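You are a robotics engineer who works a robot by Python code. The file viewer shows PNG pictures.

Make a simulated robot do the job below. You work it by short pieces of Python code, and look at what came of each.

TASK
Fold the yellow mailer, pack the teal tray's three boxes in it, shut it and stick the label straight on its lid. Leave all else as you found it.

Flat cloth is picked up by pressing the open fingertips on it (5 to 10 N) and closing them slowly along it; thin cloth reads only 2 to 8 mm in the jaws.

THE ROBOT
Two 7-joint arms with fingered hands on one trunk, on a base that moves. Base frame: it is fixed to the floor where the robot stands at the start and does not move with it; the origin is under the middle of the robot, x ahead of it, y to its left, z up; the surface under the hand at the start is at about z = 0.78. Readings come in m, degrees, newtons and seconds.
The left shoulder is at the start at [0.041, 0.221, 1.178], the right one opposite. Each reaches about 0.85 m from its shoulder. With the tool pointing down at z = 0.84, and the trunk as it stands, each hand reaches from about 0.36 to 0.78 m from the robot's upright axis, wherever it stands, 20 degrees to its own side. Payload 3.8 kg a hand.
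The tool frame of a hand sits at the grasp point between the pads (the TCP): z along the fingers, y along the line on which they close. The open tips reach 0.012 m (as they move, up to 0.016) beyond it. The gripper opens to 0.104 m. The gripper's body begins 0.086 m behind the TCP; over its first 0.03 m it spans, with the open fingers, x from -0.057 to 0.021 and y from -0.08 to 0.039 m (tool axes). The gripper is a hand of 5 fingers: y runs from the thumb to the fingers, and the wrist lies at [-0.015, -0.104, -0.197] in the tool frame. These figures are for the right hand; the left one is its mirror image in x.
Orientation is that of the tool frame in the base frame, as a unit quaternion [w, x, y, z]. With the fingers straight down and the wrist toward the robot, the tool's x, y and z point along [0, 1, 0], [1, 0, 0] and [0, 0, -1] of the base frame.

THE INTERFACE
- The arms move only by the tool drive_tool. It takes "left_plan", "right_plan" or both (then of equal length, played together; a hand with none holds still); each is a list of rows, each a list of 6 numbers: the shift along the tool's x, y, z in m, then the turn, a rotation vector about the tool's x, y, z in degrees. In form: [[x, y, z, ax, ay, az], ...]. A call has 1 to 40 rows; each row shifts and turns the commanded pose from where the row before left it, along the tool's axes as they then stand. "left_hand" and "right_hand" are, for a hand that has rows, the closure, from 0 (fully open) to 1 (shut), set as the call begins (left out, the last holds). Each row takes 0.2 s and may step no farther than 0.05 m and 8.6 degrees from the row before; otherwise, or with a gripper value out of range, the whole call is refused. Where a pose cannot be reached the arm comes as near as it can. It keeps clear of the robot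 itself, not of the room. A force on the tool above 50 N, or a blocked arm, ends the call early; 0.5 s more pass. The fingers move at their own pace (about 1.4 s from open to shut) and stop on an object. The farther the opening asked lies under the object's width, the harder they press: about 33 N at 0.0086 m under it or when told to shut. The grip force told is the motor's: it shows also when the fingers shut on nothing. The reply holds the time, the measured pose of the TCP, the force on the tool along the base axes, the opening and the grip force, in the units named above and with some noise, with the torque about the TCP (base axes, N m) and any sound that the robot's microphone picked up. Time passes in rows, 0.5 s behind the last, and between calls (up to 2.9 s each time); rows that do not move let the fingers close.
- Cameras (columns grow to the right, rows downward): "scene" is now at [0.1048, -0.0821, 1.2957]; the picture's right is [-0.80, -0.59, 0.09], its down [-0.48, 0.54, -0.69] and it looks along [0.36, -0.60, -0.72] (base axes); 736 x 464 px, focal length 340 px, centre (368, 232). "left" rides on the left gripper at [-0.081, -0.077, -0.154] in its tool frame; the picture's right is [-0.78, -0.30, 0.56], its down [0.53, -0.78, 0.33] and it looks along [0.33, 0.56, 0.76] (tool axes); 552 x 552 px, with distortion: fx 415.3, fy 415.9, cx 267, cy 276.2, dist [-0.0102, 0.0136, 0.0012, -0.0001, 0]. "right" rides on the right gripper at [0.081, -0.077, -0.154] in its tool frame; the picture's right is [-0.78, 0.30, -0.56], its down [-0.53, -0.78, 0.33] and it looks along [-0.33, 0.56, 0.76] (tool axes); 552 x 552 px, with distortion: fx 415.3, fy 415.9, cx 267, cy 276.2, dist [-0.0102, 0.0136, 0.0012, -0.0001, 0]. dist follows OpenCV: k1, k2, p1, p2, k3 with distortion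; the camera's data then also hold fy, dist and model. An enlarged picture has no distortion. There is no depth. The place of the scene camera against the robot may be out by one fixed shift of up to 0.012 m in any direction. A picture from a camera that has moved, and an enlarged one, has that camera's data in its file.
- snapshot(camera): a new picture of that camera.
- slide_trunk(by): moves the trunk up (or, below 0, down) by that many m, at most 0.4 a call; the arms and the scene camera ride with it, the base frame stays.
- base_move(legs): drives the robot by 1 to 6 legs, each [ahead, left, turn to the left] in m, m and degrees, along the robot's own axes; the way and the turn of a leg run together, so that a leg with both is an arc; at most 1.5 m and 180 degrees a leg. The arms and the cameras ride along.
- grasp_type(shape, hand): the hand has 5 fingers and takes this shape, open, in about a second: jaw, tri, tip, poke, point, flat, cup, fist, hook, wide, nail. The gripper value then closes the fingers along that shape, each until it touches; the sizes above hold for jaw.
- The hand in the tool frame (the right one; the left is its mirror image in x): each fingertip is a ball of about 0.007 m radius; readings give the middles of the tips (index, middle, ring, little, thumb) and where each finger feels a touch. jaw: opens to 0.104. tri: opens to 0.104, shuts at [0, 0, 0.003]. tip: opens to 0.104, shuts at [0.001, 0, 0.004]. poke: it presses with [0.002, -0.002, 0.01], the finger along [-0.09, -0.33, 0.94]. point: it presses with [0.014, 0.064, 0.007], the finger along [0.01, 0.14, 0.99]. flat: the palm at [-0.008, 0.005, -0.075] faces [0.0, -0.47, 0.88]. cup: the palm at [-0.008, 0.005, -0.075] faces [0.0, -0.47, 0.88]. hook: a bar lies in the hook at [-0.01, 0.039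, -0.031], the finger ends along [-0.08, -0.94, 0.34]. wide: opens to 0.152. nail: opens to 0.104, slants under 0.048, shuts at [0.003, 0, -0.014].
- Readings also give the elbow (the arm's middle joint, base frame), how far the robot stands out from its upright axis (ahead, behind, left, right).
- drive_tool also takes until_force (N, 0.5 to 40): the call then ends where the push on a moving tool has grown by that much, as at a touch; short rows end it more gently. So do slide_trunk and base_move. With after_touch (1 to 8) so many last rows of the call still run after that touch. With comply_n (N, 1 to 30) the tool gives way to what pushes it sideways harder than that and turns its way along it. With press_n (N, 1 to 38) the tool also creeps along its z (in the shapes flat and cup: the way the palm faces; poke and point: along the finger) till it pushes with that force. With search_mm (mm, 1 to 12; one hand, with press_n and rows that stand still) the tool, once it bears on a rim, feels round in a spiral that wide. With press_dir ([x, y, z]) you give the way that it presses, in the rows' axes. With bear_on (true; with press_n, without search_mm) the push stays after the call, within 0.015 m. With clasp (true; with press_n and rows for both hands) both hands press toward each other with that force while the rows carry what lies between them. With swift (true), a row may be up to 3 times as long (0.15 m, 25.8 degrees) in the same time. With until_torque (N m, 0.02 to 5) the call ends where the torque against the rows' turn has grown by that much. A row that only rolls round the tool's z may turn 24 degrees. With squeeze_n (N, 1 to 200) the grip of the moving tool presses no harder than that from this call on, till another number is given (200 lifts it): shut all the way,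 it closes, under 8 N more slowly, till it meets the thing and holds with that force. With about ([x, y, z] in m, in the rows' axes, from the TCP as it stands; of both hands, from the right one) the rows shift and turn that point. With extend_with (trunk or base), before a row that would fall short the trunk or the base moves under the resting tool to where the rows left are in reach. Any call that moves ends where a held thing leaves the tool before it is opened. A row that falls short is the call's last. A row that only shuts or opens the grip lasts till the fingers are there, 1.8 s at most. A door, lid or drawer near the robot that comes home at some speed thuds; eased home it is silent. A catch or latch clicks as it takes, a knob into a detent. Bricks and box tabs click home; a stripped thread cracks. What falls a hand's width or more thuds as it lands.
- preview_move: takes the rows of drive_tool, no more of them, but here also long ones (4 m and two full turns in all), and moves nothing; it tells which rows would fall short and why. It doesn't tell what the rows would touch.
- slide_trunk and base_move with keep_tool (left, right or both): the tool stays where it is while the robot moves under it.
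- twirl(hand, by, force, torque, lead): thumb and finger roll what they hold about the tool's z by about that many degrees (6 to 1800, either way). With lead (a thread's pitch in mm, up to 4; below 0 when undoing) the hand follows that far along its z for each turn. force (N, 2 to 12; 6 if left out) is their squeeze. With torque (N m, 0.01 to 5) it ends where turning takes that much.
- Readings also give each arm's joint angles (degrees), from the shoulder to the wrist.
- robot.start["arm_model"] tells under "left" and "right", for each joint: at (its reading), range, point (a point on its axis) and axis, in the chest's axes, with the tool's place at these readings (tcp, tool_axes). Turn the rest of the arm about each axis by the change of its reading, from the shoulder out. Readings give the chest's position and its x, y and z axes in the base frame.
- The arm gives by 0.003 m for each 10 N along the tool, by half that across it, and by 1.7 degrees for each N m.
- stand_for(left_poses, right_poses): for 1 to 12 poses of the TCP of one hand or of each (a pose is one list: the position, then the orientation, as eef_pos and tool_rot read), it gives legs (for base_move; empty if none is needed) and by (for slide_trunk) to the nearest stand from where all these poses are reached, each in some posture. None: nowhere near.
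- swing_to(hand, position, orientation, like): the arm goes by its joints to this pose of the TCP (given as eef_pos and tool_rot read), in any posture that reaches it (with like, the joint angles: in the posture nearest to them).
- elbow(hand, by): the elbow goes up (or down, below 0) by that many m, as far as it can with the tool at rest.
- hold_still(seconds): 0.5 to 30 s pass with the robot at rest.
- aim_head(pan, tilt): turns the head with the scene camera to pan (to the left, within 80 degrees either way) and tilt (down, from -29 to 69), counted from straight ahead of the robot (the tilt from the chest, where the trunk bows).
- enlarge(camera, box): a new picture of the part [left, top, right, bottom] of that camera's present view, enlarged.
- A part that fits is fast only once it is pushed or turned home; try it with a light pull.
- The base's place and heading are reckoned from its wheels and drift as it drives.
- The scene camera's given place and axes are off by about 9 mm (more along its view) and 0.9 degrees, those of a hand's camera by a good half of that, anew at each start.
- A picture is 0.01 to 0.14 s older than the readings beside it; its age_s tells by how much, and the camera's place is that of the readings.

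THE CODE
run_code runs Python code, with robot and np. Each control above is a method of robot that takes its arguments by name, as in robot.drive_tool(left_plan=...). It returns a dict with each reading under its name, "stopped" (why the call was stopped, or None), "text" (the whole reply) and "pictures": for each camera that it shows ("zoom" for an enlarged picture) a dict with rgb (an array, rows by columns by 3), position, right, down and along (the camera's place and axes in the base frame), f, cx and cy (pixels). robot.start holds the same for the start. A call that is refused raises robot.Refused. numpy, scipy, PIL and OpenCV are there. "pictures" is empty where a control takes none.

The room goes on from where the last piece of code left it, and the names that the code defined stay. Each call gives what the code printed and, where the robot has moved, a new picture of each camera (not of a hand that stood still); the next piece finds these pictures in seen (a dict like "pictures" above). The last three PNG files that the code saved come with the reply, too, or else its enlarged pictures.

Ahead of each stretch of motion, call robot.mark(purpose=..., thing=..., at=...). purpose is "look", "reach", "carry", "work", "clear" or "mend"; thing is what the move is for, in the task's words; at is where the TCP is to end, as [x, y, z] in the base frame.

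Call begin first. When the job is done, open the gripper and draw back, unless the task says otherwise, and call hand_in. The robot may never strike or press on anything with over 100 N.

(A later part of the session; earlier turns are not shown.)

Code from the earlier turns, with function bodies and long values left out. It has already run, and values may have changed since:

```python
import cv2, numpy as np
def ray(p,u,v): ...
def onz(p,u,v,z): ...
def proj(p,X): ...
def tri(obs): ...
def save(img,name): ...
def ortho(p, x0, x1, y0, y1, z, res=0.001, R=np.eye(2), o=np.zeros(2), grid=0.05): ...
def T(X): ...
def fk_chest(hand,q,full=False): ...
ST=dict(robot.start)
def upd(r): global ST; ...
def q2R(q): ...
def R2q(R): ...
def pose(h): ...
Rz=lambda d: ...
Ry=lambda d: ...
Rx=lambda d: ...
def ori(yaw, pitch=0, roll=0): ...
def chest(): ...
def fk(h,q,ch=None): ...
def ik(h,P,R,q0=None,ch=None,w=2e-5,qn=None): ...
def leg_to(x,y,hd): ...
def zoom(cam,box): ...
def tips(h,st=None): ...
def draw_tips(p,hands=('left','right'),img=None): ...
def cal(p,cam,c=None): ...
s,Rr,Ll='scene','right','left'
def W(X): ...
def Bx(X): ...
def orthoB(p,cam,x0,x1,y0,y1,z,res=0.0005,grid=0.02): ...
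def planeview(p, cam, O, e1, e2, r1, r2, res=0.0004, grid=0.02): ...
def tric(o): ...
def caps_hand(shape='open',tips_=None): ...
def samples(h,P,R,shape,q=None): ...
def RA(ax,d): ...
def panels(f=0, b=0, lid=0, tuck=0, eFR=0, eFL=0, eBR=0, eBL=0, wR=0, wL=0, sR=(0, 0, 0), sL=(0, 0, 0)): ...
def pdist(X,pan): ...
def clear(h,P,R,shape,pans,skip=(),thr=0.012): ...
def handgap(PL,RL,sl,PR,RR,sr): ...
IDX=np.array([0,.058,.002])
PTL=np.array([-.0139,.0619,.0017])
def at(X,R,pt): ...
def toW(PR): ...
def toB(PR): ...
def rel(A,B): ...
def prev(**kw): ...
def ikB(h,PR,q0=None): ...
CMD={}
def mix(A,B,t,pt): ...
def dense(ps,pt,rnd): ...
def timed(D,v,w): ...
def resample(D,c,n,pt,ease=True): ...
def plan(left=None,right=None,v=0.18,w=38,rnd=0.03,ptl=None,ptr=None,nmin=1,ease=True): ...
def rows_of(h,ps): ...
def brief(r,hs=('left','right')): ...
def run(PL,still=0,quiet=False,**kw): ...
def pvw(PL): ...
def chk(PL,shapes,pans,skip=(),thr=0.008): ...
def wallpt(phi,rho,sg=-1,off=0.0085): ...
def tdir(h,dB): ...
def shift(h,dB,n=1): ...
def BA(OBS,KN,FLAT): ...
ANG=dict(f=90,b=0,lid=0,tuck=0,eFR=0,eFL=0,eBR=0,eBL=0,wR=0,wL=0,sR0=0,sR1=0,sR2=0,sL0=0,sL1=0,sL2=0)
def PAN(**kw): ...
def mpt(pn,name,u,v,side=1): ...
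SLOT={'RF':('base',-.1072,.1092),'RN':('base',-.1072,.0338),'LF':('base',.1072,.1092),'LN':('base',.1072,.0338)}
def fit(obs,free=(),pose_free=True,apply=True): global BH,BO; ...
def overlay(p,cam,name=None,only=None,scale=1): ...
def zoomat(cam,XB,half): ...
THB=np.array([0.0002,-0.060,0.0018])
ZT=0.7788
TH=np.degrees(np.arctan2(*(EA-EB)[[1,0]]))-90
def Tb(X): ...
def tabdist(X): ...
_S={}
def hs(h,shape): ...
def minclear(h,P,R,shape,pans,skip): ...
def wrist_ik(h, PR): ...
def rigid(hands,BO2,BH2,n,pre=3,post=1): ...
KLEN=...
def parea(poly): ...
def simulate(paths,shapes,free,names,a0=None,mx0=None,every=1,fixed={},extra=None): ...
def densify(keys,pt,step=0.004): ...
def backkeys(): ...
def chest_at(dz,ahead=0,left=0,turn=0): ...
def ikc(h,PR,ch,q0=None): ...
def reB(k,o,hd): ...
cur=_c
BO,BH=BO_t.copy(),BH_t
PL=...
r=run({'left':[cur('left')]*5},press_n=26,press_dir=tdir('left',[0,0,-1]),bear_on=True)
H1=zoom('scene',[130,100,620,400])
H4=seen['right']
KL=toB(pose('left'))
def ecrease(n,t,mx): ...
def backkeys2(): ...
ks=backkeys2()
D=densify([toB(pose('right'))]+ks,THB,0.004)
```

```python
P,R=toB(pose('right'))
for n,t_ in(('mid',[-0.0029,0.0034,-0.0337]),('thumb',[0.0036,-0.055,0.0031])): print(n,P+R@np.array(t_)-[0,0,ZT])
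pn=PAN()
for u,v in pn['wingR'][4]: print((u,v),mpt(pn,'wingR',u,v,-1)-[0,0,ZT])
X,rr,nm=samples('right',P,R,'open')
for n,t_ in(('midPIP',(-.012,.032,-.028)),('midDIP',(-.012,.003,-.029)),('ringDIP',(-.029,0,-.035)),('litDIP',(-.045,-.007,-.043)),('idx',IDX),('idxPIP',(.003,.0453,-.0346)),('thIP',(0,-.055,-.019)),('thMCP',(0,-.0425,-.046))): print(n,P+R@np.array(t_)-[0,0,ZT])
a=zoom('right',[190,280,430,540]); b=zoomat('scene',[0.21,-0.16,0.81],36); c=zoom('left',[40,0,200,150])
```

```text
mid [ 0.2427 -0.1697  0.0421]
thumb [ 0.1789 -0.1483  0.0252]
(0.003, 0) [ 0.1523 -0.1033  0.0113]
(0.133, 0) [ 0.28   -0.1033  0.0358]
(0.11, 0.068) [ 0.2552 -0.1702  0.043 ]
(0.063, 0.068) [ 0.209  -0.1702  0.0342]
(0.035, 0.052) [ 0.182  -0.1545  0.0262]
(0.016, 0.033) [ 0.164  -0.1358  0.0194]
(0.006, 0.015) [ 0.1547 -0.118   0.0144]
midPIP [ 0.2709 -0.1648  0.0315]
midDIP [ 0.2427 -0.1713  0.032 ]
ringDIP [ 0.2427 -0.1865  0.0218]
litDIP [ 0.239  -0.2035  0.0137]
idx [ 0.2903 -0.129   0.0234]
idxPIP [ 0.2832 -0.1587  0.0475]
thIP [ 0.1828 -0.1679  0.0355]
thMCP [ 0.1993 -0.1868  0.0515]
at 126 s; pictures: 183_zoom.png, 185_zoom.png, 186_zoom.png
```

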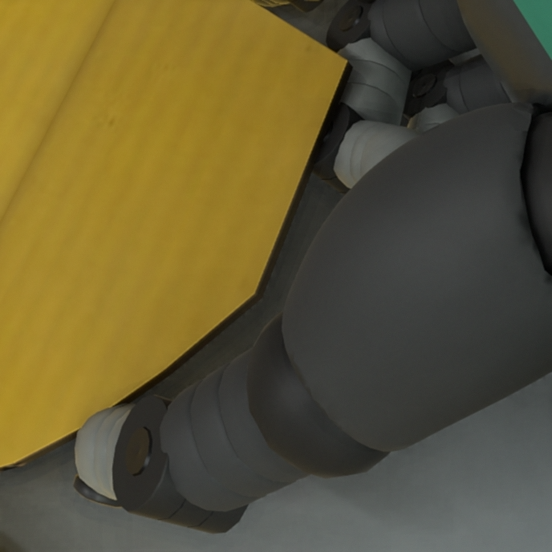

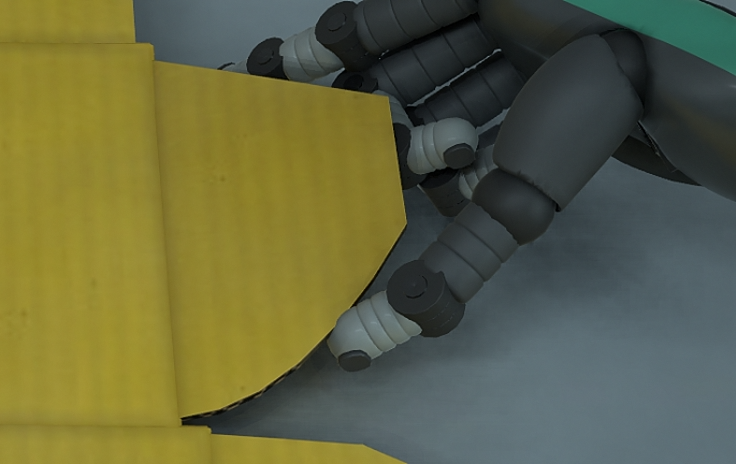

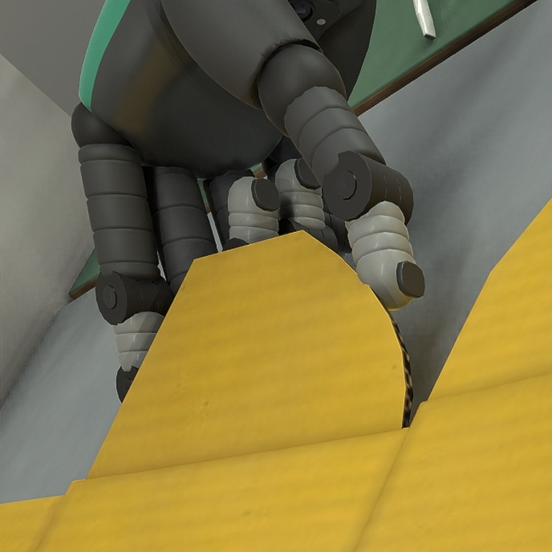

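```python
def hs(h,shape):
    if (h,shape,1) not in _S:
        X,rr,nm=samples(h,np.zeros(3),np.eye(3),shape); rr=rr+0.0012*(nm=='c'); m=~np.isin(nm,('palm','wrist','cam'))|(np.arange(len(X))%2==0)
        _S[h,shape,1]=(X[m],rr[m],nm[m])
    return _S[h,shape,1]
def backkeys3():
    ks=[at([0.175,-0.149,ZT+0.0145],ori(12,10,55),THB),at([0.178,-0.135,ZT+0.017],ori(14,12,57),THB),at([0.176,-0.120,ZT+0.027],ori(17,13,61),THB),at([0.167,-0.110,ZT+0.043],ori(20,12,65),THB),at([0.148,-0.102,ZT+0.053],ori(23,7,66),THB)]
    for phi,rho,y,o in[(52,0.074,-0.096,(26,2,65)),(66,0.069,-0.091,(28,0,63)),(80,0.067,-0.088,(28,-2,58)),(95,0.067,-0.085,(28,-4,52)),(110,0.067,-0.085,(28,-4,45)),(125,0.067,-0.085,(28,-2,36)),(138,0.067,-0.085,(28,0,28))]:
        x,z=wallpt(phi,rho,1); ks.append(at([x,y,z],ori(*o),THB))
    return ks
ks=backkeys3()
for k in ks[:4]: print(clear('right',*k,'open',{},thr=0.02))
D=densify([toB(pose('right'))]+ks,THB,0.004)
a,mx=simulate({'right':D,'left':[KL]*len(D)},{'right':'open','left':'point'},['b','lid','wR','eBR','wL','eBL'],['back','lid','wingR','earBR','wingL','tuck','earBL'],a0=dict(b=9,lid=3,wR=12),mx0=dict(b=0,lid=0,wR=0,eBR=0),every=3)
print(prev(right=ks))
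```

```text
{'c-bench': 5, 't3-bench': 7, 't2-bench': 17}
{'c-bench': 7, 't3-bench': 9, 't2-bench': 19}
{'c-bench': 14, 't3-bench': 19}
{}
0 {'b': 4, 'lid': -1, 'wR': 25, 'eBR': 0, 'wL': 0, 'eBL': 0} ['r:t3-wingR 1.3N']
3 {'b': 5, 'lid': 3, 'wR': 19, 'eBR': 0, 'wL': 0, 'eBL': 0} ['r:c-wingR 0.6N']
6 {'b': 6, 'lid': 2, 'wR': 24, 'eBR': 0, 'wL': 0, 'eBL': 0} ['r:t1-wingR 1.2N']
9 {'b': 7, 'lid': 2, 'wR': 36, 'eBR': 0, 'wL': 0, 'eBL': 0} ['r:t1-wingR 1.2N']
12 {'b': 9, 'lid': 3, 'wR': 42, 'eBR': 0, 'wL': 0, 'eBL': 0} ['r:i3-lid 0.1N', 'r:c-wingR 3.3N', 'r:i3-tuck 1.4N']
15 {'b': 14, 'lid': -2, 'wR': 59, 'eBR': 0, 'wL': 0, 'eBL': 0} ['r:i3-lid 1.0N', 'r:c-wingR 6.6N', 'r:i3-tuck 1.1N']
18 {'b': 12, 'lid': 5, 'wR': 87, 'eBR': 0, 'wL': 0, 'eBL': 0} ['r:c-wingR 11.3N']
21 {'b': 0, 'lid': 0, 'wR': 98, 'eBR': 0, 'wL': 0, 'eBL': 0} ['r:c-wingR 2.4N']
24 {'b': 0, 'lid': 0, 'wR': 104, 'eBR': 0, 'wL': 0, 'eBL': 0} ['r:c-wingR 2.5N']
27 {'b': 0, 'lid': 0, 'wR': 109, 'eBR': 0, 'wL': 0, 'eBL': 0} ['r:c-wingR 2.6N']
30 {'b': 0, 'lid': 0, 'wR': 114, 'eBR': 0, 'wL': 0, 'eBL': 0} ['r:c-wingR 2.8N']
33 {'b': 0, 'lid': 0, 'wR': 118, 'eBR': 0, 'wL': 0, 'eBL': 0} ['r:c-wingR 2.8N']
36 {'b': 0, 'lid': 0, 'wR': 121, 'eBR': 0, 'wL': 0, 'eBL': 0} ['r:c-wingR 2.7N']
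39 {'b': 0, 'lid': 0, 'wR': 117, 'eBR': 0, 'wL': 0, 'eBL': 0} ['r:c-wingR 4.5N']
42 {'b': 0, 'lid': 0, 'wR': 116, 'eBR': 0, 'wL': 0, 'eBL': 0} ['r:c-wingR 2.9N']
45 {'b': 0, 'lid': 0, 'wR': 102, 'eBR': 0, 'wL': 0, 'eBL': 0} ['r:c-wingR 5.7N']
48 {'b': 0, 'lid': -1, 'wR': 71, 'eBR': 0, 'wL': 0, 'eBL': 0} []
51 {'b': 0, 'lid': -1, 'wR': 71, 'eBR': 0, 'wL': 0, 'eBL': 0} []
54 {'b': 0, 'lid': -1, 'wR': 71, 'eBR': 0, 'wL': 0, 'eBL': 0} []
57 {'b': 0, 'lid': -1, 'wR': 71, 'eBR': 0, 'wL': 0, 'eBL': 0} []
60 {'b': 0, 'lid': -1, 'wR': 71, 'eBR': 0, 'wL': 0, 'eBL': 0} []
61 {'b': 0, 'lid': -1, 'wR': 71, 'eBR': 0, 'wL': 0, 'eBL': 0} []
every row is in reach
at 128 s; pictures: scene
```

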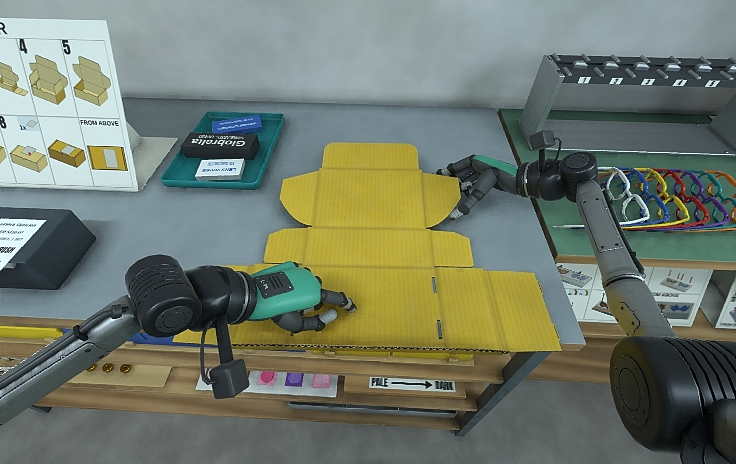

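```python
MD=np.array([-0.012,0.003,-0.029])
def backkeys4():
    ks=[at([0.239,-0.168,ZT+0.042],ori(11,10,56),MD),at([0.233,-0.160,ZT+0.064],ori(11,22,63),MD),at([0.222,-0.150,ZT+0.082],ori(14,32,71),MD),at([0.150,-0.103,ZT+0.038],ori(20,30,74),THB)]
    for phi,rho,y,o in[(44,0.076,-0.094,(24,20,71)),(56,0.072,-0.091,(26,8,67)),(68,0.069,-0.089,(28,2,63)),(80,0.067,-0.087,(28,-2,58)),(95,0.067,-0.085,(28,-4,52)),(110,0.067,-0.085,(28,-4,45)),(125,0.067,-0.085,(28,-2,36)),(138,0.067,-0.085,(28,0,28))]:
        x,z=wallpt(phi,rho,1); ks.append(at([x,y,z],ori(*o),THB))
    return ks
ks=backkeys4()
for k in ks[:5]: print((k[0]+k[1]@THB-[0,0,ZT]).round(3),clear('right',*k,'open',{},thr=0.02),ikB('right',k))
k0=toB(pose('right')); k0=(k0[0]+[-0.002,-0.001,-0.001],k0[1])
D=densify([k0]+ks,THB,0.003)
a,mx=simulate({'right':D,'left':[KL]*len(D)},{'right':'open','left':'point'},['b','lid','wR','eBR','wL','eBL'],['back','lid','wingR','earBR','wingL','tuck','earBL'],a0=dict(b=9,lid=3,wR=12),mx0=dict(b=0,lid=0,wR=0,eBR=0),every=3)
print(prev(right=ks))
```

```text
[ 0.173 -0.148  0.024] {'c-bench': 13, 't3-bench': 16} (array([ 41.,  10.,   5.,  57.,  74., -66., -20.]), np.float64(0.0), np.float64(0.0))
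[ 0.171 -0.139  0.038] {} (array([ 39.,   6.,  11.,  56.,  84., -69., -34.]), np.float64(0.0), np.float64(0.0))
[ 0.161 -0.131  0.05 ] {} (array([ 44.,   5.,  17.,  45.,  91., -79., -46.]), np.float64(0.0), np.float64(0.0))
[ 0.15  -0.103  0.038] {'wrist-bench': 8} (array([ 51.,   4.,  16.,  30.,  90., -84., -51.]), np.float64(0.0), np.float64(0.0))
[ 0.132 -0.094  0.048] {} (array([ 44.,   4.,   9.,  46.,  86., -81., -34.]), np.float64(0.0), np.float64(0.0))
0 {'b': 5, 'lid': 0, 'wR': 21, 'eBR': 0, 'wL': 0, 'eBL': 0} ['r:t3-wingR 1.2N']
3 {'b': 7, 'lid': 0, 'wR': 22, 'eBR': 0, 'wL': 0, 'eBL': 0} ['r:t3-wingR 1.1N']
6 {'b': 9, 'lid': 2, 'wR': 24, 'eBR': 0, 'wL': 0, 'eBL': 0} ['r:t3-wingR 1.1N']
9 {'b': 13, 'lid': 3, 'wR': 26, 'eBR': 0, 'wL': 0, 'eBL': 0} ['r:t2-wingR 1.2N']
12 {'b': 17, 'lid': 2, 'wR': 26, 'eBR': 0, 'wL': 0, 'eBL': 0} ['r:t3-wingR 1.3N']
15 {'b': 23, 'lid': 2, 'wR': 23, 'eBR': 0, 'wL': 0, 'eBL': 0} ['r:t3-wingR 1.4N']
18 {'b': 27, 'lid': 1, 'wR': 23, 'eBR': 0, 'wL': 0, 'eBL': 0} ['r:t3-wingR 1.6N']
21 {'b': 29, 'lid': -3, 'wR': 23, 'eBR': 0, 'wL': 0, 'eBL': 0} ['r:c-wingR 44.1N']
24 {'b': 50, 'lid': -35, 'wR': 9, 'eBR': 0, 'wL': 0, 'eBL': 0} ['r:i3-lid 10.6N', 'r:palm-wingR 49.3N', 'r:i3-tuck 2.8N']
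27 {'b': 69, 'lid': -62, 'wR': 4, 'eBR': 0, 'wL': 0, 'eBL': 0} ['r:c-lid 4.6N', 'r:palm-wingR 21.3N', 'r:i3-tuck 5.4N']
30 {'b': 66, 'lid': -59, 'wR': 31, 'eBR': 0, 'wL': 0, 'eBL': 0} ['r:c-lid 34.3N', 'r:c-wingR 23.5N', 'r:i3-tuck 17.3N']
33 {'b': 67, 'lid': -61, 'wR': 40, 'eBR': 0, 'wL': 0, 'eBL': 0} ['r:c-lid 60.8N', 'r:c-wingR 43.6N', 'r:i3-tuck 23.6N']
36 {'b': 68, 'lid': -63, 'wR': 51, 'eBR': 0, 'wL': 0, 'eBL': 0} ['r:i3-lid 96.5N', 'r:c-wingR 65.2N', 'r:i3-tuck 17.7N']
39 {'b': 53, 'lid': -39, 'wR': 70, 'eBR': 0, 'wL': 0, 'eBL': 0} ['r:i2-lid 122.8N', 'r:i1-wingR 54.9N']
42 {'b': 56, 'lid': -3, 'wR': 43, 'eBR': 0, 'wL': 0, 'eBL': 0} ['r:t3-back 1.6N']
45 {'b': 62, 'lid': -2, 'wR': 43, 'eBR': 0, 'wL': 0, 'eBL': 0} ['r:t3-back 2.2N']
48 {'b': 69, 'lid': -2, 'wR': 43, 'eBR': 0, 'wL': 0, 'eBL': 0} ['r:t3-back 2.7N']
51 {'b': 76, 'lid': -1, 'wR': 43, 'eBR': 0, 'wL': 0, 'eBL': 0} ['r:t3-back 3.2N']
54 {'b': 83, 'lid': 0, 'wR': 43, 'eBR': 0, 'wL': 0, 'eBL': 0} ['r:t3-back 3.4N']
57 {'b': 91, 'lid': 0, 'wR': 43, 'eBR': 0, 'wL': 0, 'eBL': 0} ['r:t3-back 3.5N']
60 {'b': 98, 'lid': 1, 'wR': 43, 'eBR': 0, 'wL': 0, 'eBL': 0} ['r:t3-back 3.6N']
63 {'b': 106, 'lid': 2, 'wR': 43, 'eBR': 0, 'wL': 0, 'eBL': 0} ['r:t3-back 3.8N']
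66 {'b': 113, 'lid': 2, 'wR': 43, 'eBR': 0, 'wL': 0, 'eBL': 0} ['r:t3-back 4.0N']
69 {'b': 120, 'lid': -4, 'wR': 43, 'eBR': 0, 'wL': 0, 'eBL': 0} ['r:t3-back 5.8N', 'l:palm-lid 0.7N', 'l:palm-wingL 0.3N']
72 {'b': 125, 'lid': -20, 'wR': 43, 'eBR': 0, 'wL': 0, 'eBL': 0} ['r:t3-back 10.5N', 'l:palm-lid 2.2N', 'l:palm-wingL 1.9N']
75 {'b': 125, 'lid': -21, 'wR': 43, 'eBR': 0, 'wL': 0, 'eBL': 0} ['r:t3-back 28.2N', 'l:palm-lid 5.0N', 'l:palm-wingL 2.5N', 'r:cam-tuck 0.2N']
76 {'b': 124, 'lid': -18, 'wR': 43, 'eBR': 0, 'wL': 0, 'eBL': 0} ['r:t3-back 32.3N', 'r:t3-lid 12.6N', 'l:palm-wingL 2.6N', 'r:cam-tuck 0.4N']
every row is in reach
at 130 s; pictures: scene
```

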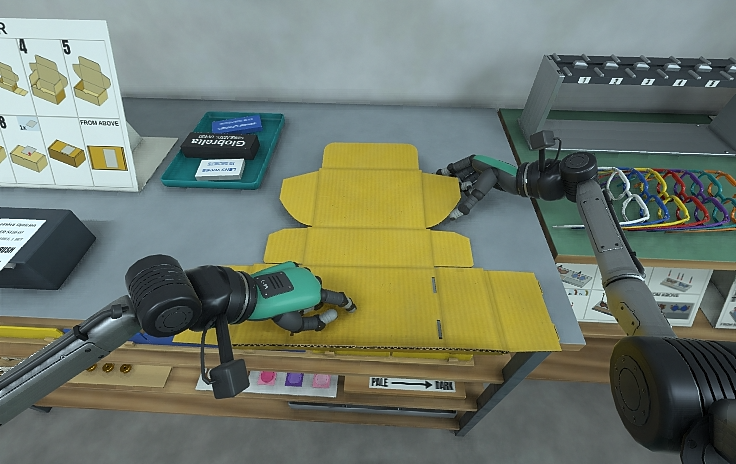

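```python
XT=KL[0]+KL[1]@PTL; print(XT)
out=[]
pf={k:v for k,v in PAN().items() if k in('front','earFL','base','outL')}
pb={b_:{k:v for k,v in PAN(b=b_,lid=-22).items() if k in('back','lid','wingL','earBL','tuck')} for b_ in range(116,148,3)}
for yaw in range(-90,1,10):
    for pit in range(-10,31,5):
        for rol in range(-20,41,10):
            k=at(XT,ori(yaw,pit,rol),PTL); c=minclear('left',*k,'point',pf,('i3','i2'))
            if c<-0.004: continue
            bb=0
            for b_,pn in pb.items():
                if minclear('left',*k,'point',pn,('i3',))<0: break
                bb=b_
            out.append((bb,round(c*1000),yaw,pit,rol))
out.sort(reverse=True)
for o in out[:14]: print(o,ikB('left',at(XT,ori(*o[2:]),PTL)))
def backkeys5():
    ks=[at([0.176,-0.152,ZT+0.014],ori(16,9,55),THB),at([0.184,-0.138,ZT+0.015],ori(10,7,56),THB),at([0.181,-0.135,ZT+0.035],ori(10,5,64),THB),at([0.172,-0.130,ZT+0.055],ori(12,3,70),THB),at([0.158,-0.120,ZT+0.064],ori(16,2,71),THB),at([0.140,-0.105,ZT+0.062],ori(22,2,68),THB)]
    for phi,rho,y,o in[(58,0.072,-0.094,(26,1,66)),(68,0.069,-0.089,(28,0,63)),(80,0.067,-0.087,(28,-2,58)),(95,0.067,-0.085,(28,-4,52))]:
        x,z=wallpt(phi,rho,1); ks.append(at([x,y,z],ori(*o),THB))
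    return ks
ks=backkeys5()
for k in ks[:3]: print(clear('right',*k,'open',{},thr=0.02))
D=densify([k0]+ks,THB,0.003)
a,mx=simulate({'right':D,'left':[KL]*len(D)},{'right':'open','left':'point'},['b','lid','wR','eBR'],['back','lid','wingR','earBR','tuck'],a0=dict(b=9,lid=3,wR=12),mx0=dict(b=0,lid=0,wR=0,eBR=0),every=3)
```

```text
[-0.0107  0.0254  0.7843]
(143, 0, -10, -5, -20) (array([ -2.,  30., -27., 136.,  19., -74.,  39.]), np.float64(0.0), np.float64(0.0))
(143, -2, 0, -5, 0) (array([  8.,  19., -45., 134., -10., -98.,  45.]), np.float64(0.0), np.float64(0.0))
(143, -3, 0, -10, -20) (array([ -1.,  24., -30., 136.,  12., -84.,  49.]), np.float64(0.0), np.float64(0.0))
(143, -4, 0, -5, -10) (array([  1.,  22., -37., 137.,  -3., -88.,  46.]), np.float64(0.0), np.float64(0.0))
(140, 9, -10, -10, -20) (array([  4.,  31., -29., 135.,  24., -80.,  42.]), np.float64(0.0), np.float64(0.0))
(140, 3, 0, -10, -10) (array([  7.,  22., -37., 135.,   4., -94.,  48.]), np.float64(0.0), np.float64(0.0))
(140, 1, -10, -5, -10) (array([  3.,  28., -34., 137.,   9., -84.,  39.]), np.float64(0.0), np.float64(0.0))
(140, 1, -20, 0, -20) (array([ -3.,  36., -24., 134.,  30., -64.,  28.]), np.float64(0.0), np.float64(0.0))
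(140, 0, -10, -5, 0) (array([  9.,  25., -42., 135.,  -0., -93.,  38.]), np.float64(0.0), np.float64(0.0))
(140, -1, -20, 0, -10) (array([  0.,  33., -30., 137.,  17., -72.,  29.]), np.float64(0.0), np.float64(0.0))
(140, -2, 0, -5, 10) (array([  14.,   16.,  -52.,  130.,  -16., -107.,   43.]), np.float64(0.0), np.float64(0.0))
(140, -2, -10, -5, 10) (array([  14.,   22.,  -49.,  133.,   -9., -101.,   36.]), np.float64(0.0), np.float64(0.0))
(140, -3, 0, -5, 20) (array([  15.,   10.,  -55.,  124.,  -27., -112.,   35.]), np.float64(0.0), np.float64(0.0))
(137, 9, -10, -10, -10) (array([  9.,  28., -35., 135.,  15., -90.,  41.]), np.float64(0.0), np.float64(0.0))
{'c-bench': 3, 't3-bench': 6, 't2-bench': 17}
{'c-bench': 1, 't3-bench': 7, 't2-bench': 17}
{'c-bench': 11}
0 {'b': 5, 'lid': 0, 'wR': 21, 'eBR': 0} ['r:t3-wingR 1.2N']
3 {'b': 6, 'lid': 3, 'wR': 17, 'eBR': 0} ['r:c-wingR 0.7N']
6 {'b': 6, 'lid': 3, 'wR': 16, 'eBR': 0} ['r:t2-wingR 0.7N']
9 {'b': 4, 'lid': 0, 'wR': 27, 'eBR': 0} ['r:t2-wingR 1.2N']
12 {'b': 4, 'lid': -1, 'wR': 33, 'eBR': 0} ['r:t1-wingR 1.3N']
15 {'b': 7, 'lid': 1, 'wR': 33, 'eBR': 0} ['r:t1-wingR 1.4N']
18 {'b': 12, 'lid': 3, 'wR': 29, 'eBR': 0} ['r:t3-wingR 1.1N']
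21 {'b': 18, 'lid': 3, 'wR': 25, 'eBR': 0} ['r:t3-wingR 1.1N']
24 {'b': 23, 'lid': 3, 'wR': 24, 'eBR': 0} ['r:t3-wingR 1.2N']
27 {'b': 27, 'lid': 4, 'wR': 24, 'eBR': 0} ['r:t3-wingR 1.3N']
30 {'b': 31, 'lid': 4, 'wR': 23, 'eBR': 0} ['r:t3-wingR 1.4N']
33 {'b': 36, 'lid': 4, 'wR': 21, 'eBR': 0} ['r:t3-wingR 1.5N']
36 {'b': 40, 'lid': 3, 'wR': 19, 'eBR': 0} ['r:t3-wingR 1.6N']
39 {'b': 44, 'lid': 2, 'wR': 16, 'eBR': 0} ['r:t3-lid 0.6N', 'r:t3-wingR 1.3N']
42 {'b': 48, 'lid': 1, 'wR': 15, 'eBR': 0} ['r:t3-lid 1.0N', 'r:t3-wingR 1.0N']
45 {'b': 51, 'lid': -1, 'wR': 15, 'eBR': 0} ['r:t3-lid 1.6N', 'r:t3-wingR 0.5N']
48 {'b': 55, 'lid': -3, 'wR': 15, 'eBR': 0} ['r:t3-back 1.3N', 'r:t3-lid 1.1N']
51 {'b': 59, 'lid': -2, 'wR': 15, 'eBR': 0} ['r:t3-back 2.6N']
54 {'b': 65, 'lid': -2, 'wR': 15, 'eBR': 0} ['r:t3-back 2.8N']
57 {'b': 71, 'lid': -1, 'wR': 15, 'eBR': 0} ['r:t3-back 3.0N']
60 {'b': 78, 'lid': -1, 'wR': 15, 'eBR': 0} ['r:t3-back 3.2N']
63 {'b': 86, 'lid': 0, 'wR': 15, 'eBR': 0} ['r:t3-back 3.4N']
66 {'b': 93, 'lid': 0, 'wR': 16, 'eBR': 0} ['r:t3-back 3.5N']
at 130 s; pictures: none, as the robot has not moved
```

```python
ks=backkeys5()
ks[0]=at([0.176,-0.152,ZT+0.015],ori(16,9,54),THB); ks[1]=at([0.184,-0.139,ZT+0.0165],ori(10,7,55),THB)
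PL=plan(right=ks[:5],ptr=THB,v=0.035,w=20,rnd=0.005)
t=pvw(PL); print(t); assert 'short' not in t
robot.mark(purpose='work',thing='fold up the back wall of the mailer',at=PL['right'][-1][0].tolist())
r=run(PL,still=2)
```

```text
14 rows: every row is in reach
t=135.7 stop=None
 r tcp[ 0.2182 -0.1066  0.8462] idx[ 0.2719 -0.0886  0.8477] thb[ 0.1651 -0.1208  0.8435] F[ 2.3 -4.  -2.4] w=0.0903 g=0.1 q=[47, 8, 6, 48, 79, -75, -13]
  >left_mean force: [0.76, 2.3, 25.98]
  >left_still pressing with: 26
  >left_touch: [[-0.017, 0.066, 0.0051], -, -, -, -]
  >right_mean force: [0.83, -3.5, -1.48]
  >right_touch: [[0.0071, 0.0513, -0.0074], -, -, -, [0.0047, -0.0602, 0.0083]]
  >right joints allow a turn about the tool's z of: [90.0, -20.0]
at 136 s; pictures: scene, right, left
```

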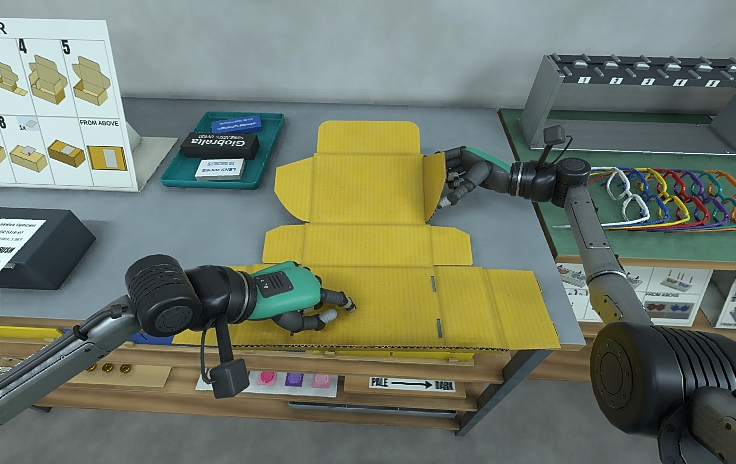

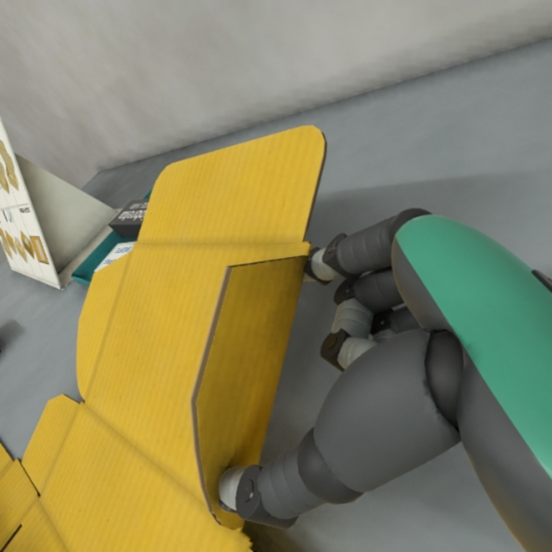

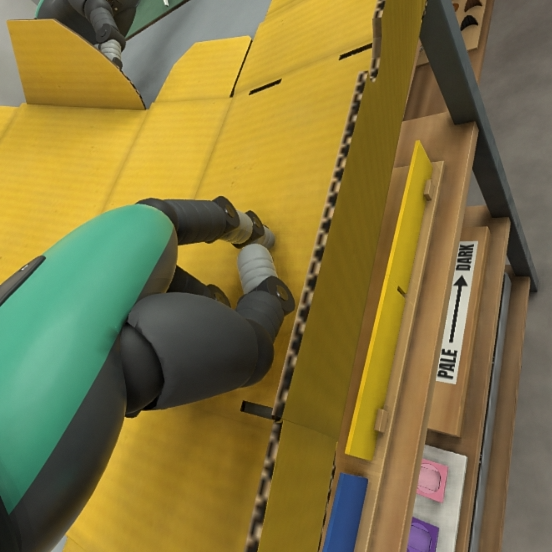

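```python
H4=seen['right']; H2=seen['left']; H1=zoom('scene',[130,100,620,400])
```

```text
at 138 s; pictures: 194_zoom.png
```

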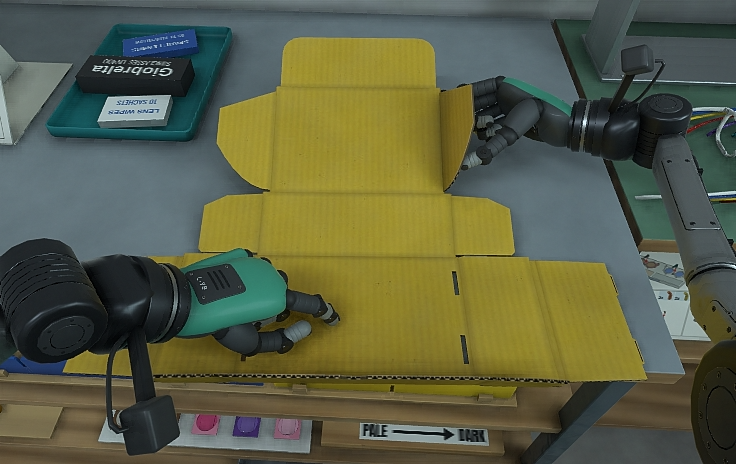

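```python
fit([(H1,s,455,283,SLOT['RF']),(H1,s,465,350,SLOT['RN']),(H1,s,646,379,('inR',-.065,.0745)),(H1,s,604,264,('inR',.065,.0745)),(H1,s,64,372,('inL',-.065,.0745)),(H1,s,218,145,('wingL',.063,.068)),(H1,s,276,86,('lid',.103,.139)),(H1,s,440,88,('lid',-.103,.139)),
 (H1,s,204,206,('earBL',.061,.068)),(H1,s,510,209,('earBR',.061,.068)),(H4,Rr,228,267,('wingR',.11,.068,0)),(H4,Rr,194,400,('wingR',.063,.068,0)),(H4,Rr,308,242,('lid',-.103,.139)),(H2,Ll,9,20,('wingR',.11,.068)),(H2,Ll,68,19,('wingR',.063,.068)),(H2,Ll,24,104,('wingR',.133,0))],free=('b','lid','wR'))
print(Tb(BO),BH-TH); brief(r); CMD.clear(); KL=toB(pose('left'))
pn=PAN(); print(mpt(pn,'lid',-.103,.139,-1)-[0,0,ZT],mpt(pn,'lid',-.103,0,-1)-[0,0,ZT])
def backkeys6():
    ks=[at([0.160,-0.124,ZT+0.056],ori(19,18,72),THB),at([0.152,-0.123,ZT+0.048],ori(21,36,73),THB),at([0.146,-0.118,ZT+0.043],ori(23,42,74),THB),at([0.140,-0.100,ZT+0.043],ori(25,36,73),THB)]
    for phi,rho,y,o in[(48,0.074,-0.093,(26,20,70)),(58,0.071,-0.091,(26,8,66)),(68,0.069,-0.089,(28,1,63)),(80,0.067,-0.087,(28,-2,58)),(95,0.067,-0.085,(28,-4,52))]:
        x,z=wallpt(phi,rho,1); ks.append(at([x,y,z],ori(*o),THB))
    return ks
ks=backkeys6()
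for k in ks[:5]: print((k[0]+k[1]@IDX-[0,0,ZT]).round(3),clear('right',*k,'open',{},thr=0.02),ikB('right',k))
D=densify([toB(pose('right'))]+ks,IDX,0.004)
a,mx=simulate({'right':D},{'right':'open'},['b','lid','wR','eBR'],['back','lid','wingR','earBR','tuck'],mx0=dict(b=ANG['b'],lid=ANG['lid'],wR=ANG['wR'],eBR=0),every=3)
```

```text
moved [ 2.  -0.1] turn 1.08 {'b': 15.6, 'lid': 10.5, 'wR': 68.4} res mm [0.5 1.1 0.8 0.6 0.4 2.4 1.5 0.6 0.1 0.4 0.8 1.3 1.4 0.8 8.5 4.6]
[ 0.046  -0.2689  0.    ] 2.260541680518628
t=135.7 stop=None
 l tcp[-0.0337  0.0827  0.7813] idx[-0.0099  0.024   0.7883] thb[-0.0323  0.0497  0.811 ] F[ 0.2  2.2 25.9] w=0.0959 g=0.1 q=[12, 49, -33, 129, 47, -55, -6]
 r tcp[ 0.2142 -0.1105  0.8462] idx[ 0.2681 -0.0936  0.8477] thb[ 0.1608 -0.1237  0.8435] F[ 2.3 -4.  -2.4] w=0.0903 g=0.1 q=[47, 8, 6, 48, 79, -75, -13]
  >left_mean force: [0.76, 2.3, 25.98]
  >left_still pressing with: 26
  >left_touch: [[-0.017, 0.066, 0.0051], -, -, -, -]
  >right_mean force: [0.83, -3.5, -1.48]
  >right_touch: [[0.0071, 0.0513, -0.0074], -, -, -, [0.0047, -0.0602, 0.0083]]
  >right joints allow a turn about the tool's z of: [90.0, -20.0]
[ 0.2724 -0.103   0.0823] [ 0.1476 -0.103   0.0212]
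[ 0.266 -0.087  0.092] {} (array([ 52.,   7.,  10.,  34.,  87., -80., -36.]), np.float64(0.0), np.float64(0.0))
[ 0.241 -0.089  0.117] {'wrist-bench': 14} (array([ 57.,   7.,  16.,  21.,  92., -88., -59.]), np.float64(0.0), np.float64(0.0))
[ 0.227 -0.084  0.122] {'wrist-bench': 0} (array([ 61.,   7.,  16.,  11.,  94., -92., -69.]), np.float64(2.8), np.float64(0.9))
[ 0.227 -0.059  0.112] {'wrist-bench': 9} (array([ 57.,   5.,  15.,  20.,  92., -90., -60.]), np.float64(0.1), np.float64(0.0))
[ 0.227 -0.044  0.091] {} (array([ 46.,   4.,   7.,  45.,  86., -83., -35.]), np.float64(0.0), np.float64(0.0))
0 {'b': 29, 'lid': 4, 'wR': 50, 'eBR': -2} ['r:t3-wingR 2.1N']
3 {'b': 28, 'lid': 3, 'wR': 50, 'eBR': 0} ['r:t3-wingR 1.9N']
6 {'b': 26, 'lid': 3, 'wR': 48, 'eBR': 0} ['r:t3-wingR 1.7N']
9 {'b': 26, 'lid': 7, 'wR': 42, 'eBR': 0} ['r:i2-lid 0.2N', 'r:t3-wingR 0.9N']
12 {'b': 26, 'lid': 11, 'wR': 38, 'eBR': 0} ['r:i2-lid 0.3N', 'r:i2-wingR 0.4N']
15 {'b': 27, 'lid': 14, 'wR': 37, 'eBR': 0} ['r:i2-lid 0.4N', 'r:i2-wingR 0.3N']
18 {'b': 29, 'lid': 17, 'wR': 37, 'eBR': 0} ['r:i2-lid 0.3N', 'r:i2-wingR 0.3N']
21 {'b': 32, 'lid': 15, 'wR': 37, 'eBR': 0} ['r:t3-back 1.0N', 'r:i2-lid 0.3N', 'r:i2-wingR 0.3N']
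24 {'b': 36, 'lid': 7, 'wR': 37, 'eBR': 0} ['r:t3-back 0.7N', 'r:t3-lid 0.6N', 'r:t3-wingR 0.6N']
27 {'b': 38, 'lid': 4, 'wR': 37, 'eBR': 0} ['r:t3-back 0.3N', 'r:t3-lid 1.1N', 'r:t3-wingR 0.4N']
30 {'b': 42, 'lid': 3, 'wR': 37, 'eBR': 0} ['r:t3-back 1.0N', 'r:t3-lid 1.0N']
33 {'b': 47, 'lid': 3, 'wR': 37, 'eBR': 0} ['r:t3-back 1.6N', 'r:t3-lid 0.7N']
36 {'b': 51, 'lid': 3, 'wR': 37, 'eBR': 0} ['r:t3-back 2.2N', 'r:t3-lid 0.2N']
39 {'b': 56, 'lid': 3, 'wR': 37, 'eBR': 0} ['r:t3-back 2.5N']
42 {'b': 61, 'lid': 4, 'wR': 37, 'eBR': 0} ['r:t3-back 2.7N']
45 {'b': 67, 'lid': 4, 'wR': 37, 'eBR': 0} ['r:t3-back 2.8N']
48 {'b': 75, 'lid': 5, 'wR': 37, 'eBR': 0} ['r:t3-back 3.1N']
51 {'b': 84, 'lid': 6, 'wR': 37, 'eBR': 0} ['r:t3-back 3.3N']
54 {'b': 93, 'lid': 6, 'wR': 37, 'eBR': 0} ['r:t3-back 3.5N']
at 138 s; pictures: none, as the robot has not moved
```

```python
def backkeys7():
    ks=[at([0.163,-0.134,ZT+0.053],ori(22,15,66),THB),at([0.162,-0.129,ZT+0.040],ori(23,33,61),THB),at([0.152,-0.104,ZT+0.038],ori(19,34,62),THB)]
    for phi,rho,y,o in[(40,0.077,-0.094,(19,28,64)),(50,0.072,-0.091,(22,16,65)),(60,0.070,-0.09,(25,6,65)),(70,0.069,-0.089,(28,0,62)),(82,0.067,-0.087,(28,-2,57)),(95,0.067,-0.085,(28,-4,52))]:
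        x,z=wallpt(phi,rho,1); ks.append(at([x,y,z],ori(*o),THB))
    return ks
ks=backkeys7()
for k in ks[:5]: print((k[0]+k[1]@IDX-[0,0,ZT]).round(3),clear('right',*k,'open',{},thr=0.03),ikB('right',k))
D=densify([toB(pose('right'))]+ks,IDX,0.004)
a,mx=simulate({'right':D},{'right':'open'},['b','lid','wR','eBR'],['back','lid','wingR','earBR','tuck'],mx0=dict(b=ANG['b'],lid=ANG['lid'],wR=ANG['wR'],eBR=0),every=3)
PL=plan(right=ks[:5],ptr=THB,v=0.04,w=22,rnd=0.005); print(pvw(PL))
```

```text
[ 0.269 -0.091  0.083] {} (array([ 54.,   8.,   7.,  35.,  83., -80., -34.]), np.float64(0.0), np.float64(0.0))
[ 0.253 -0.09   0.104] {} (array([ 48.,   6.,  12.,  42.,  89., -80., -51.]), np.float64(0.0), np.float64(0.0))
[ 0.245 -0.072  0.104] {} (array([ 40.,   2.,  12.,  54.,  88., -76., -48.]), np.float64(0.0), np.float64(0.0))
[ 0.235 -0.06   0.1  ] {} (array([ 37.,   2.,  10.,  60.,  86., -75., -39.]), np.float64(0.0), np.float64(0.0))
[ 0.229 -0.048  0.083] {} (array([ 39.,   5.,   5.,  60.,  82., -76., -25.]), np.float64(0.0), np.float64(0.0))
0 {'b': 29, 'lid': 4, 'wR': 50, 'eBR': -2} ['r:t3-wingR 2.1N']
3 {'b': 24, 'lid': 2, 'wR': 51, 'eBR': 0} ['r:t3-wingR 1.7N']
6 {'b': 22, 'lid': 6, 'wR': 41, 'eBR': 0} ['r:i2-lid 0.3N', 'r:t3-wingR 0.4N']
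9 {'b': 23, 'lid': 9, 'wR': 37, 'eBR': 0} ['r:i2-lid 0.3N', 'r:i2-wingR 0.2N']
12 {'b': 24, 'lid': 10, 'wR': 37, 'eBR': 0} ['r:i2-lid 0.3N', 'r:i2-wingR 0.3N']
15 {'b': 26, 'lid': 12, 'wR': 37, 'eBR': 0} ['r:i2-lid 0.3N', 'r:i2-wingR 0.3N']
18 {'b': 27, 'lid': 13, 'wR': 37, 'eBR': 0} ['r:i2-lid 0.4N', 'r:i2-wingR 0.4N']
21 {'b': 29, 'lid': 13, 'wR': 37, 'eBR': 0} ['r:i1-lid 0.5N', 'r:i1-wingR 0.5N']
24 {'b': 37, 'lid': 2, 'wR': 37, 'eBR': 0} ['r:t3-lid 1.0N', 'r:t3-wingR 0.9N']
27 {'b': 43, 'lid': 1, 'wR': 37, 'eBR': 0} ['r:t3-lid 1.1N', 'r:t3-wingR 1.0N']
30 {'b': 47, 'lid': 1, 'wR': 37, 'eBR': 0} ['r:t3-back 0.5N', 'r:t3-lid 1.1N', 'r:t3-wingR 0.6N']
33 {'b': 52, 'lid': 0, 'wR': 37, 'eBR': 0} ['r:t3-back 2.2N', 'r:t3-lid 0.2N']
36 {'b': 57, 'lid': 1, 'wR': 37, 'eBR': 0} ['r:t3-back 2.6N']
39 {'b': 63, 'lid': 1, 'wR': 37, 'eBR': 0} ['r:t3-back 2.8N']
42 {'b': 69, 'lid': 2, 'wR': 37, 'eBR': 0} ['r:t3-back 2.9N']
45 {'b': 77, 'lid': 2, 'wR': 37, 'eBR': 0} ['r:t3-back 3.2N']
48 {'b': 87, 'lid': 3, 'wR': 37, 'eBR': 0} ['r:t3-back 3.4N']
50 {'b': 93, 'lid': 3, 'wR': 37, 'eBR': 0} ['r:t3-back 3.5N']
18 rows: every row is in reach
at 140 s; pictures: scene, left
```

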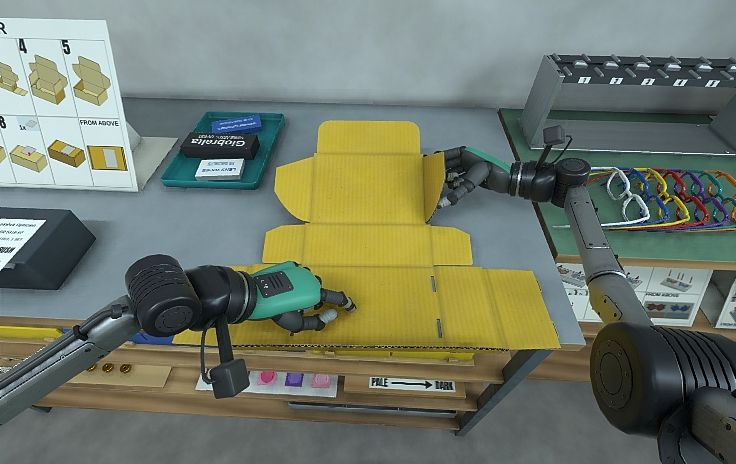

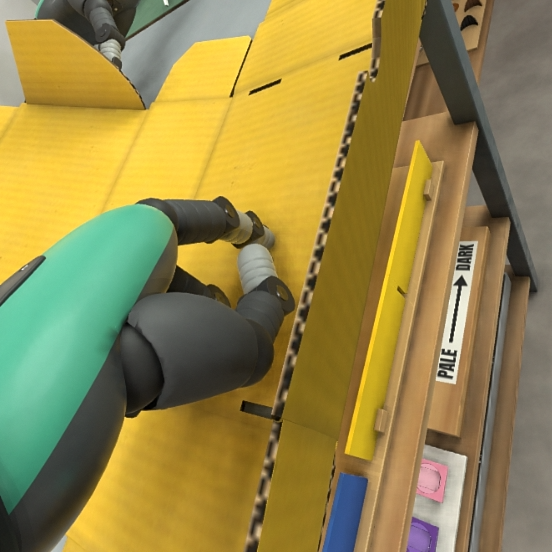

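```python
ks[0]=at([0.158,-0.132,ZT+0.054],ori(24,16,66),THB); ks[1]=at([0.158,-0.129,ZT+0.040],ori(27,35,61),THB)
PL=plan(right=ks[:2],ptr=THB,v=0.04,w=20,rnd=0.005); t=pvw(PL); print(t); assert 'short' not in t
robot.mark(purpose='work',thing='fold up the back wall of the mailer',at=PL['right'][-1][0].tolist())
r=run(PL,still=2)
```

```text
12 rows: every row is in reach
t=144.9 stop=None
 r tcp[ 0.2021 -0.1077  0.8518] idx[ 0.2458 -0.0838  0.885 ] thb[ 0.1577 -0.1294  0.8176] F[ 1.8 -0.8 -2. ] w=0.0986 g=0.1 q=[52, 7, 11, 32, 90, -84, -57]
  >left_mean force: [1.75, 1.43, 25.55]
  >left_still pressing with: 26
  >left_touch: [[-0.0167, 0.0659, 0.0047], -, -, -, -]
  >right_mean force: [1.7, -0.89, -0.85]
  >right_touch: [[0.0094, 0.0519, -0.0169], -, -, -, -]
  >right joints allow a turn about the tool's z of: [140.0, 0.0]
at 145 s; pictures: scene, right, left
```

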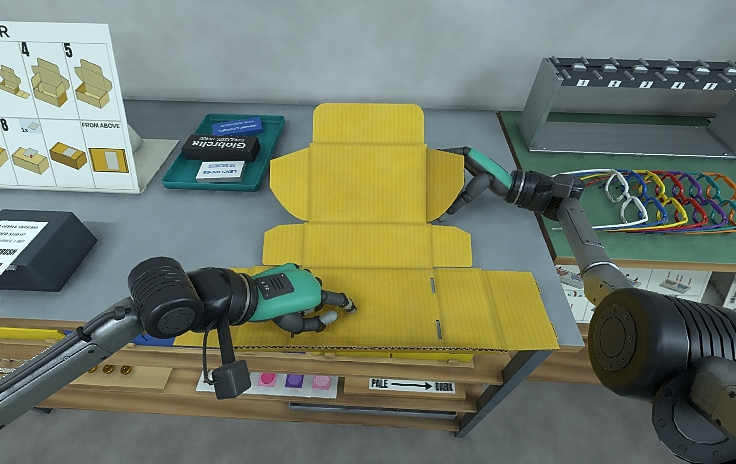

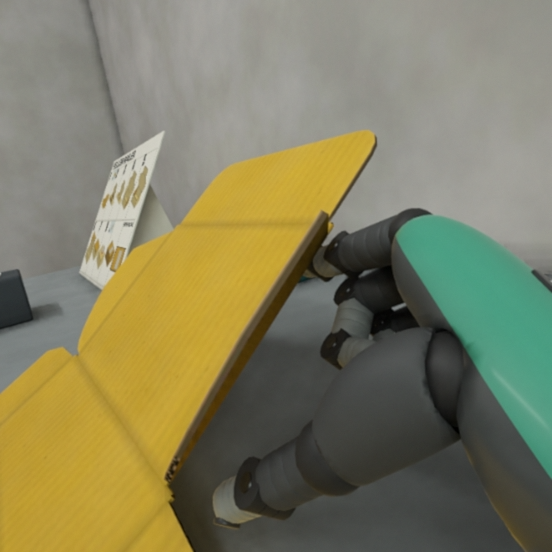

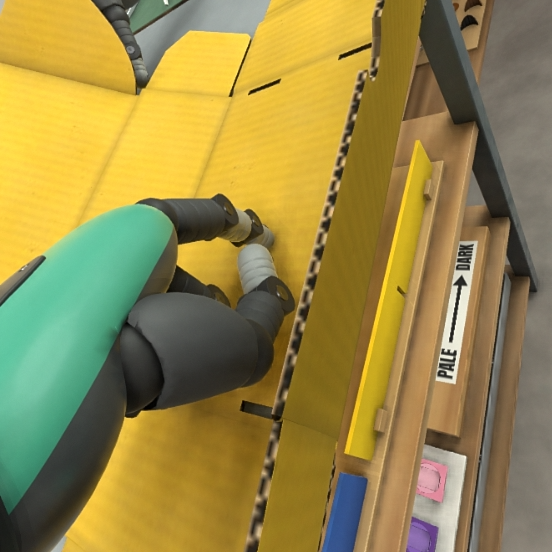

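```python
CMD.clear()
KL=toB(pose('left')); PT2=np.array(ST['left_fingertips'][0]); XT=KL[0]+KL[1]@PTL
PL=plan(left=[at(XT+[0,0,0.001],ori(-36,-3,-10),PTL),at(XT+[0,0,0.001],ori(-18,-4,-17),PTL)],ptl=PTL,w=25,rnd=0.01)
t=pvw(PL); print(t); print(chk(PL,{'left':'point','right':'open'},PAN(b=28,lid=15),skip=('i3',))); assert 'short' not in t
robot.mark(purpose='work',thing='hold the mailer base down',at=PL['left'][-1][0].tolist())
Rm=Rz(BH)@ori(-30,-2,-12)
r=run(PL,press_n=14,press_dir=(Rm.T@[0,0,-1]).tolist())
r=run({'left':[cur('left')]*3},press_n=26,press_dir=tdir('left',[0,0,-1]),bear_on=True)
CMD.clear()
PL=plan(right=ks[2:],ptr=THB,v=0.05,w=25,rnd=0.005); t=pvw(PL); print(t); assert 'short' not in t
robot.mark(purpose='work',thing='fold up the back wall of the mailer',at=PL['right'][-1][0].tolist())
r=run(PL,still=2); brief(r,['left'])
```

```text
11 rows: every row is in reach
near: {'l:t1-front': (7, 10)} gap: (213, 'i3', 't3', 0)
t=147.6 stop=None
 l tcp[-0.0627  0.0559  0.7917] idx[-0.0117  0.0229  0.7896] thb[-0.0347  0.0352  0.8191] F[ 2.3 -3.6 14.3] w=0.0959 g=0.2 q=[5, 36, -32, 135, 24, -75, 36]
  >left_touch: [[-0.0118, 0.0645, 0.0063], -, -, -, -]
  >right_touch: [[0.0099, 0.0534, -0.0153], -, -, -, -]
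  >left joints allow a turn about the tool's z of: [230.0, -60.0]
t=148.7 stop=None
 l tcp[-0.0655  0.0548  0.7892] idx[-0.0128  0.023   0.7874] thb[-0.0381  0.0343  0.8174] F[-3.9 -1.4 23.8] w=0.0959 g=0.0 q=[4, 37, -32, 135, 23, -73, 36]
  >left_mean force: [-1.96, -1.39, 21.68]
  >left_still pressing with: 26
  >left_touch: [[-0.0097, 0.0673, 0.0061], -, -, -, -]
  >right_mean force: [0.86, -0.97, -1.43]
  >right_touch: [[0.0088, 0.0527, -0.0146], -, -, -, -]
  >left joints allow a turn about the tool's z of: [220.0, -60.0]
15 rows: every row is in reach
t=152.4 stop=None
 r tcp[ 0.1261 -0.0579  0.8436] idx[ 0.1764 -0.0289  0.839 ] thb[ 0.0729 -0.0826  0.847 ] F[ 3.1 -0.4 -1.8] w=0.0926 g=0.1 q=[38, 20, -20, 78, 78, -74, 3]
  >left_mean force: [-7.03, 3.3, 24.92]
  >left_still pressing with: 26
  >left_touch: [[-0.01, 0.0675, 0.0048], -, -, -, -]
  >right_mean force: [2.63, -1.55, -0.29]
  >right_touch: [-, -, -, -, [0.0059, -0.0677, 0.0057]]
  >right joints allow a turn about the tool's z of: [130.0, -60.0]
t=152.4 stop=None
 l tcp[-0.0665  0.0561  0.7885] idx[-0.0117  0.0235  0.789 ] thb[-0.0393  0.0356  0.8169] F[-7.6  0.  26.5] w=0.0959 g=0.1 q=[4, 37, -32, 136, 23, -72, 36]
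  >left_mean force: [-7.03, 3.3, 24.92]
  >left_still pressing with: 26
  >left_touch: [[-0.01, 0.0675, 0.0048], -, -, -, -]
  >right_mean force: [2.63, -1.55, -0.29]
  >right_touch: [-, -, -, -, [0.0059, -0.0677, 0.0057]]
  >right joints allow a turn about the tool's z of: [130.0, -60.0]
at 152 s; pictures: scene, right, left
```

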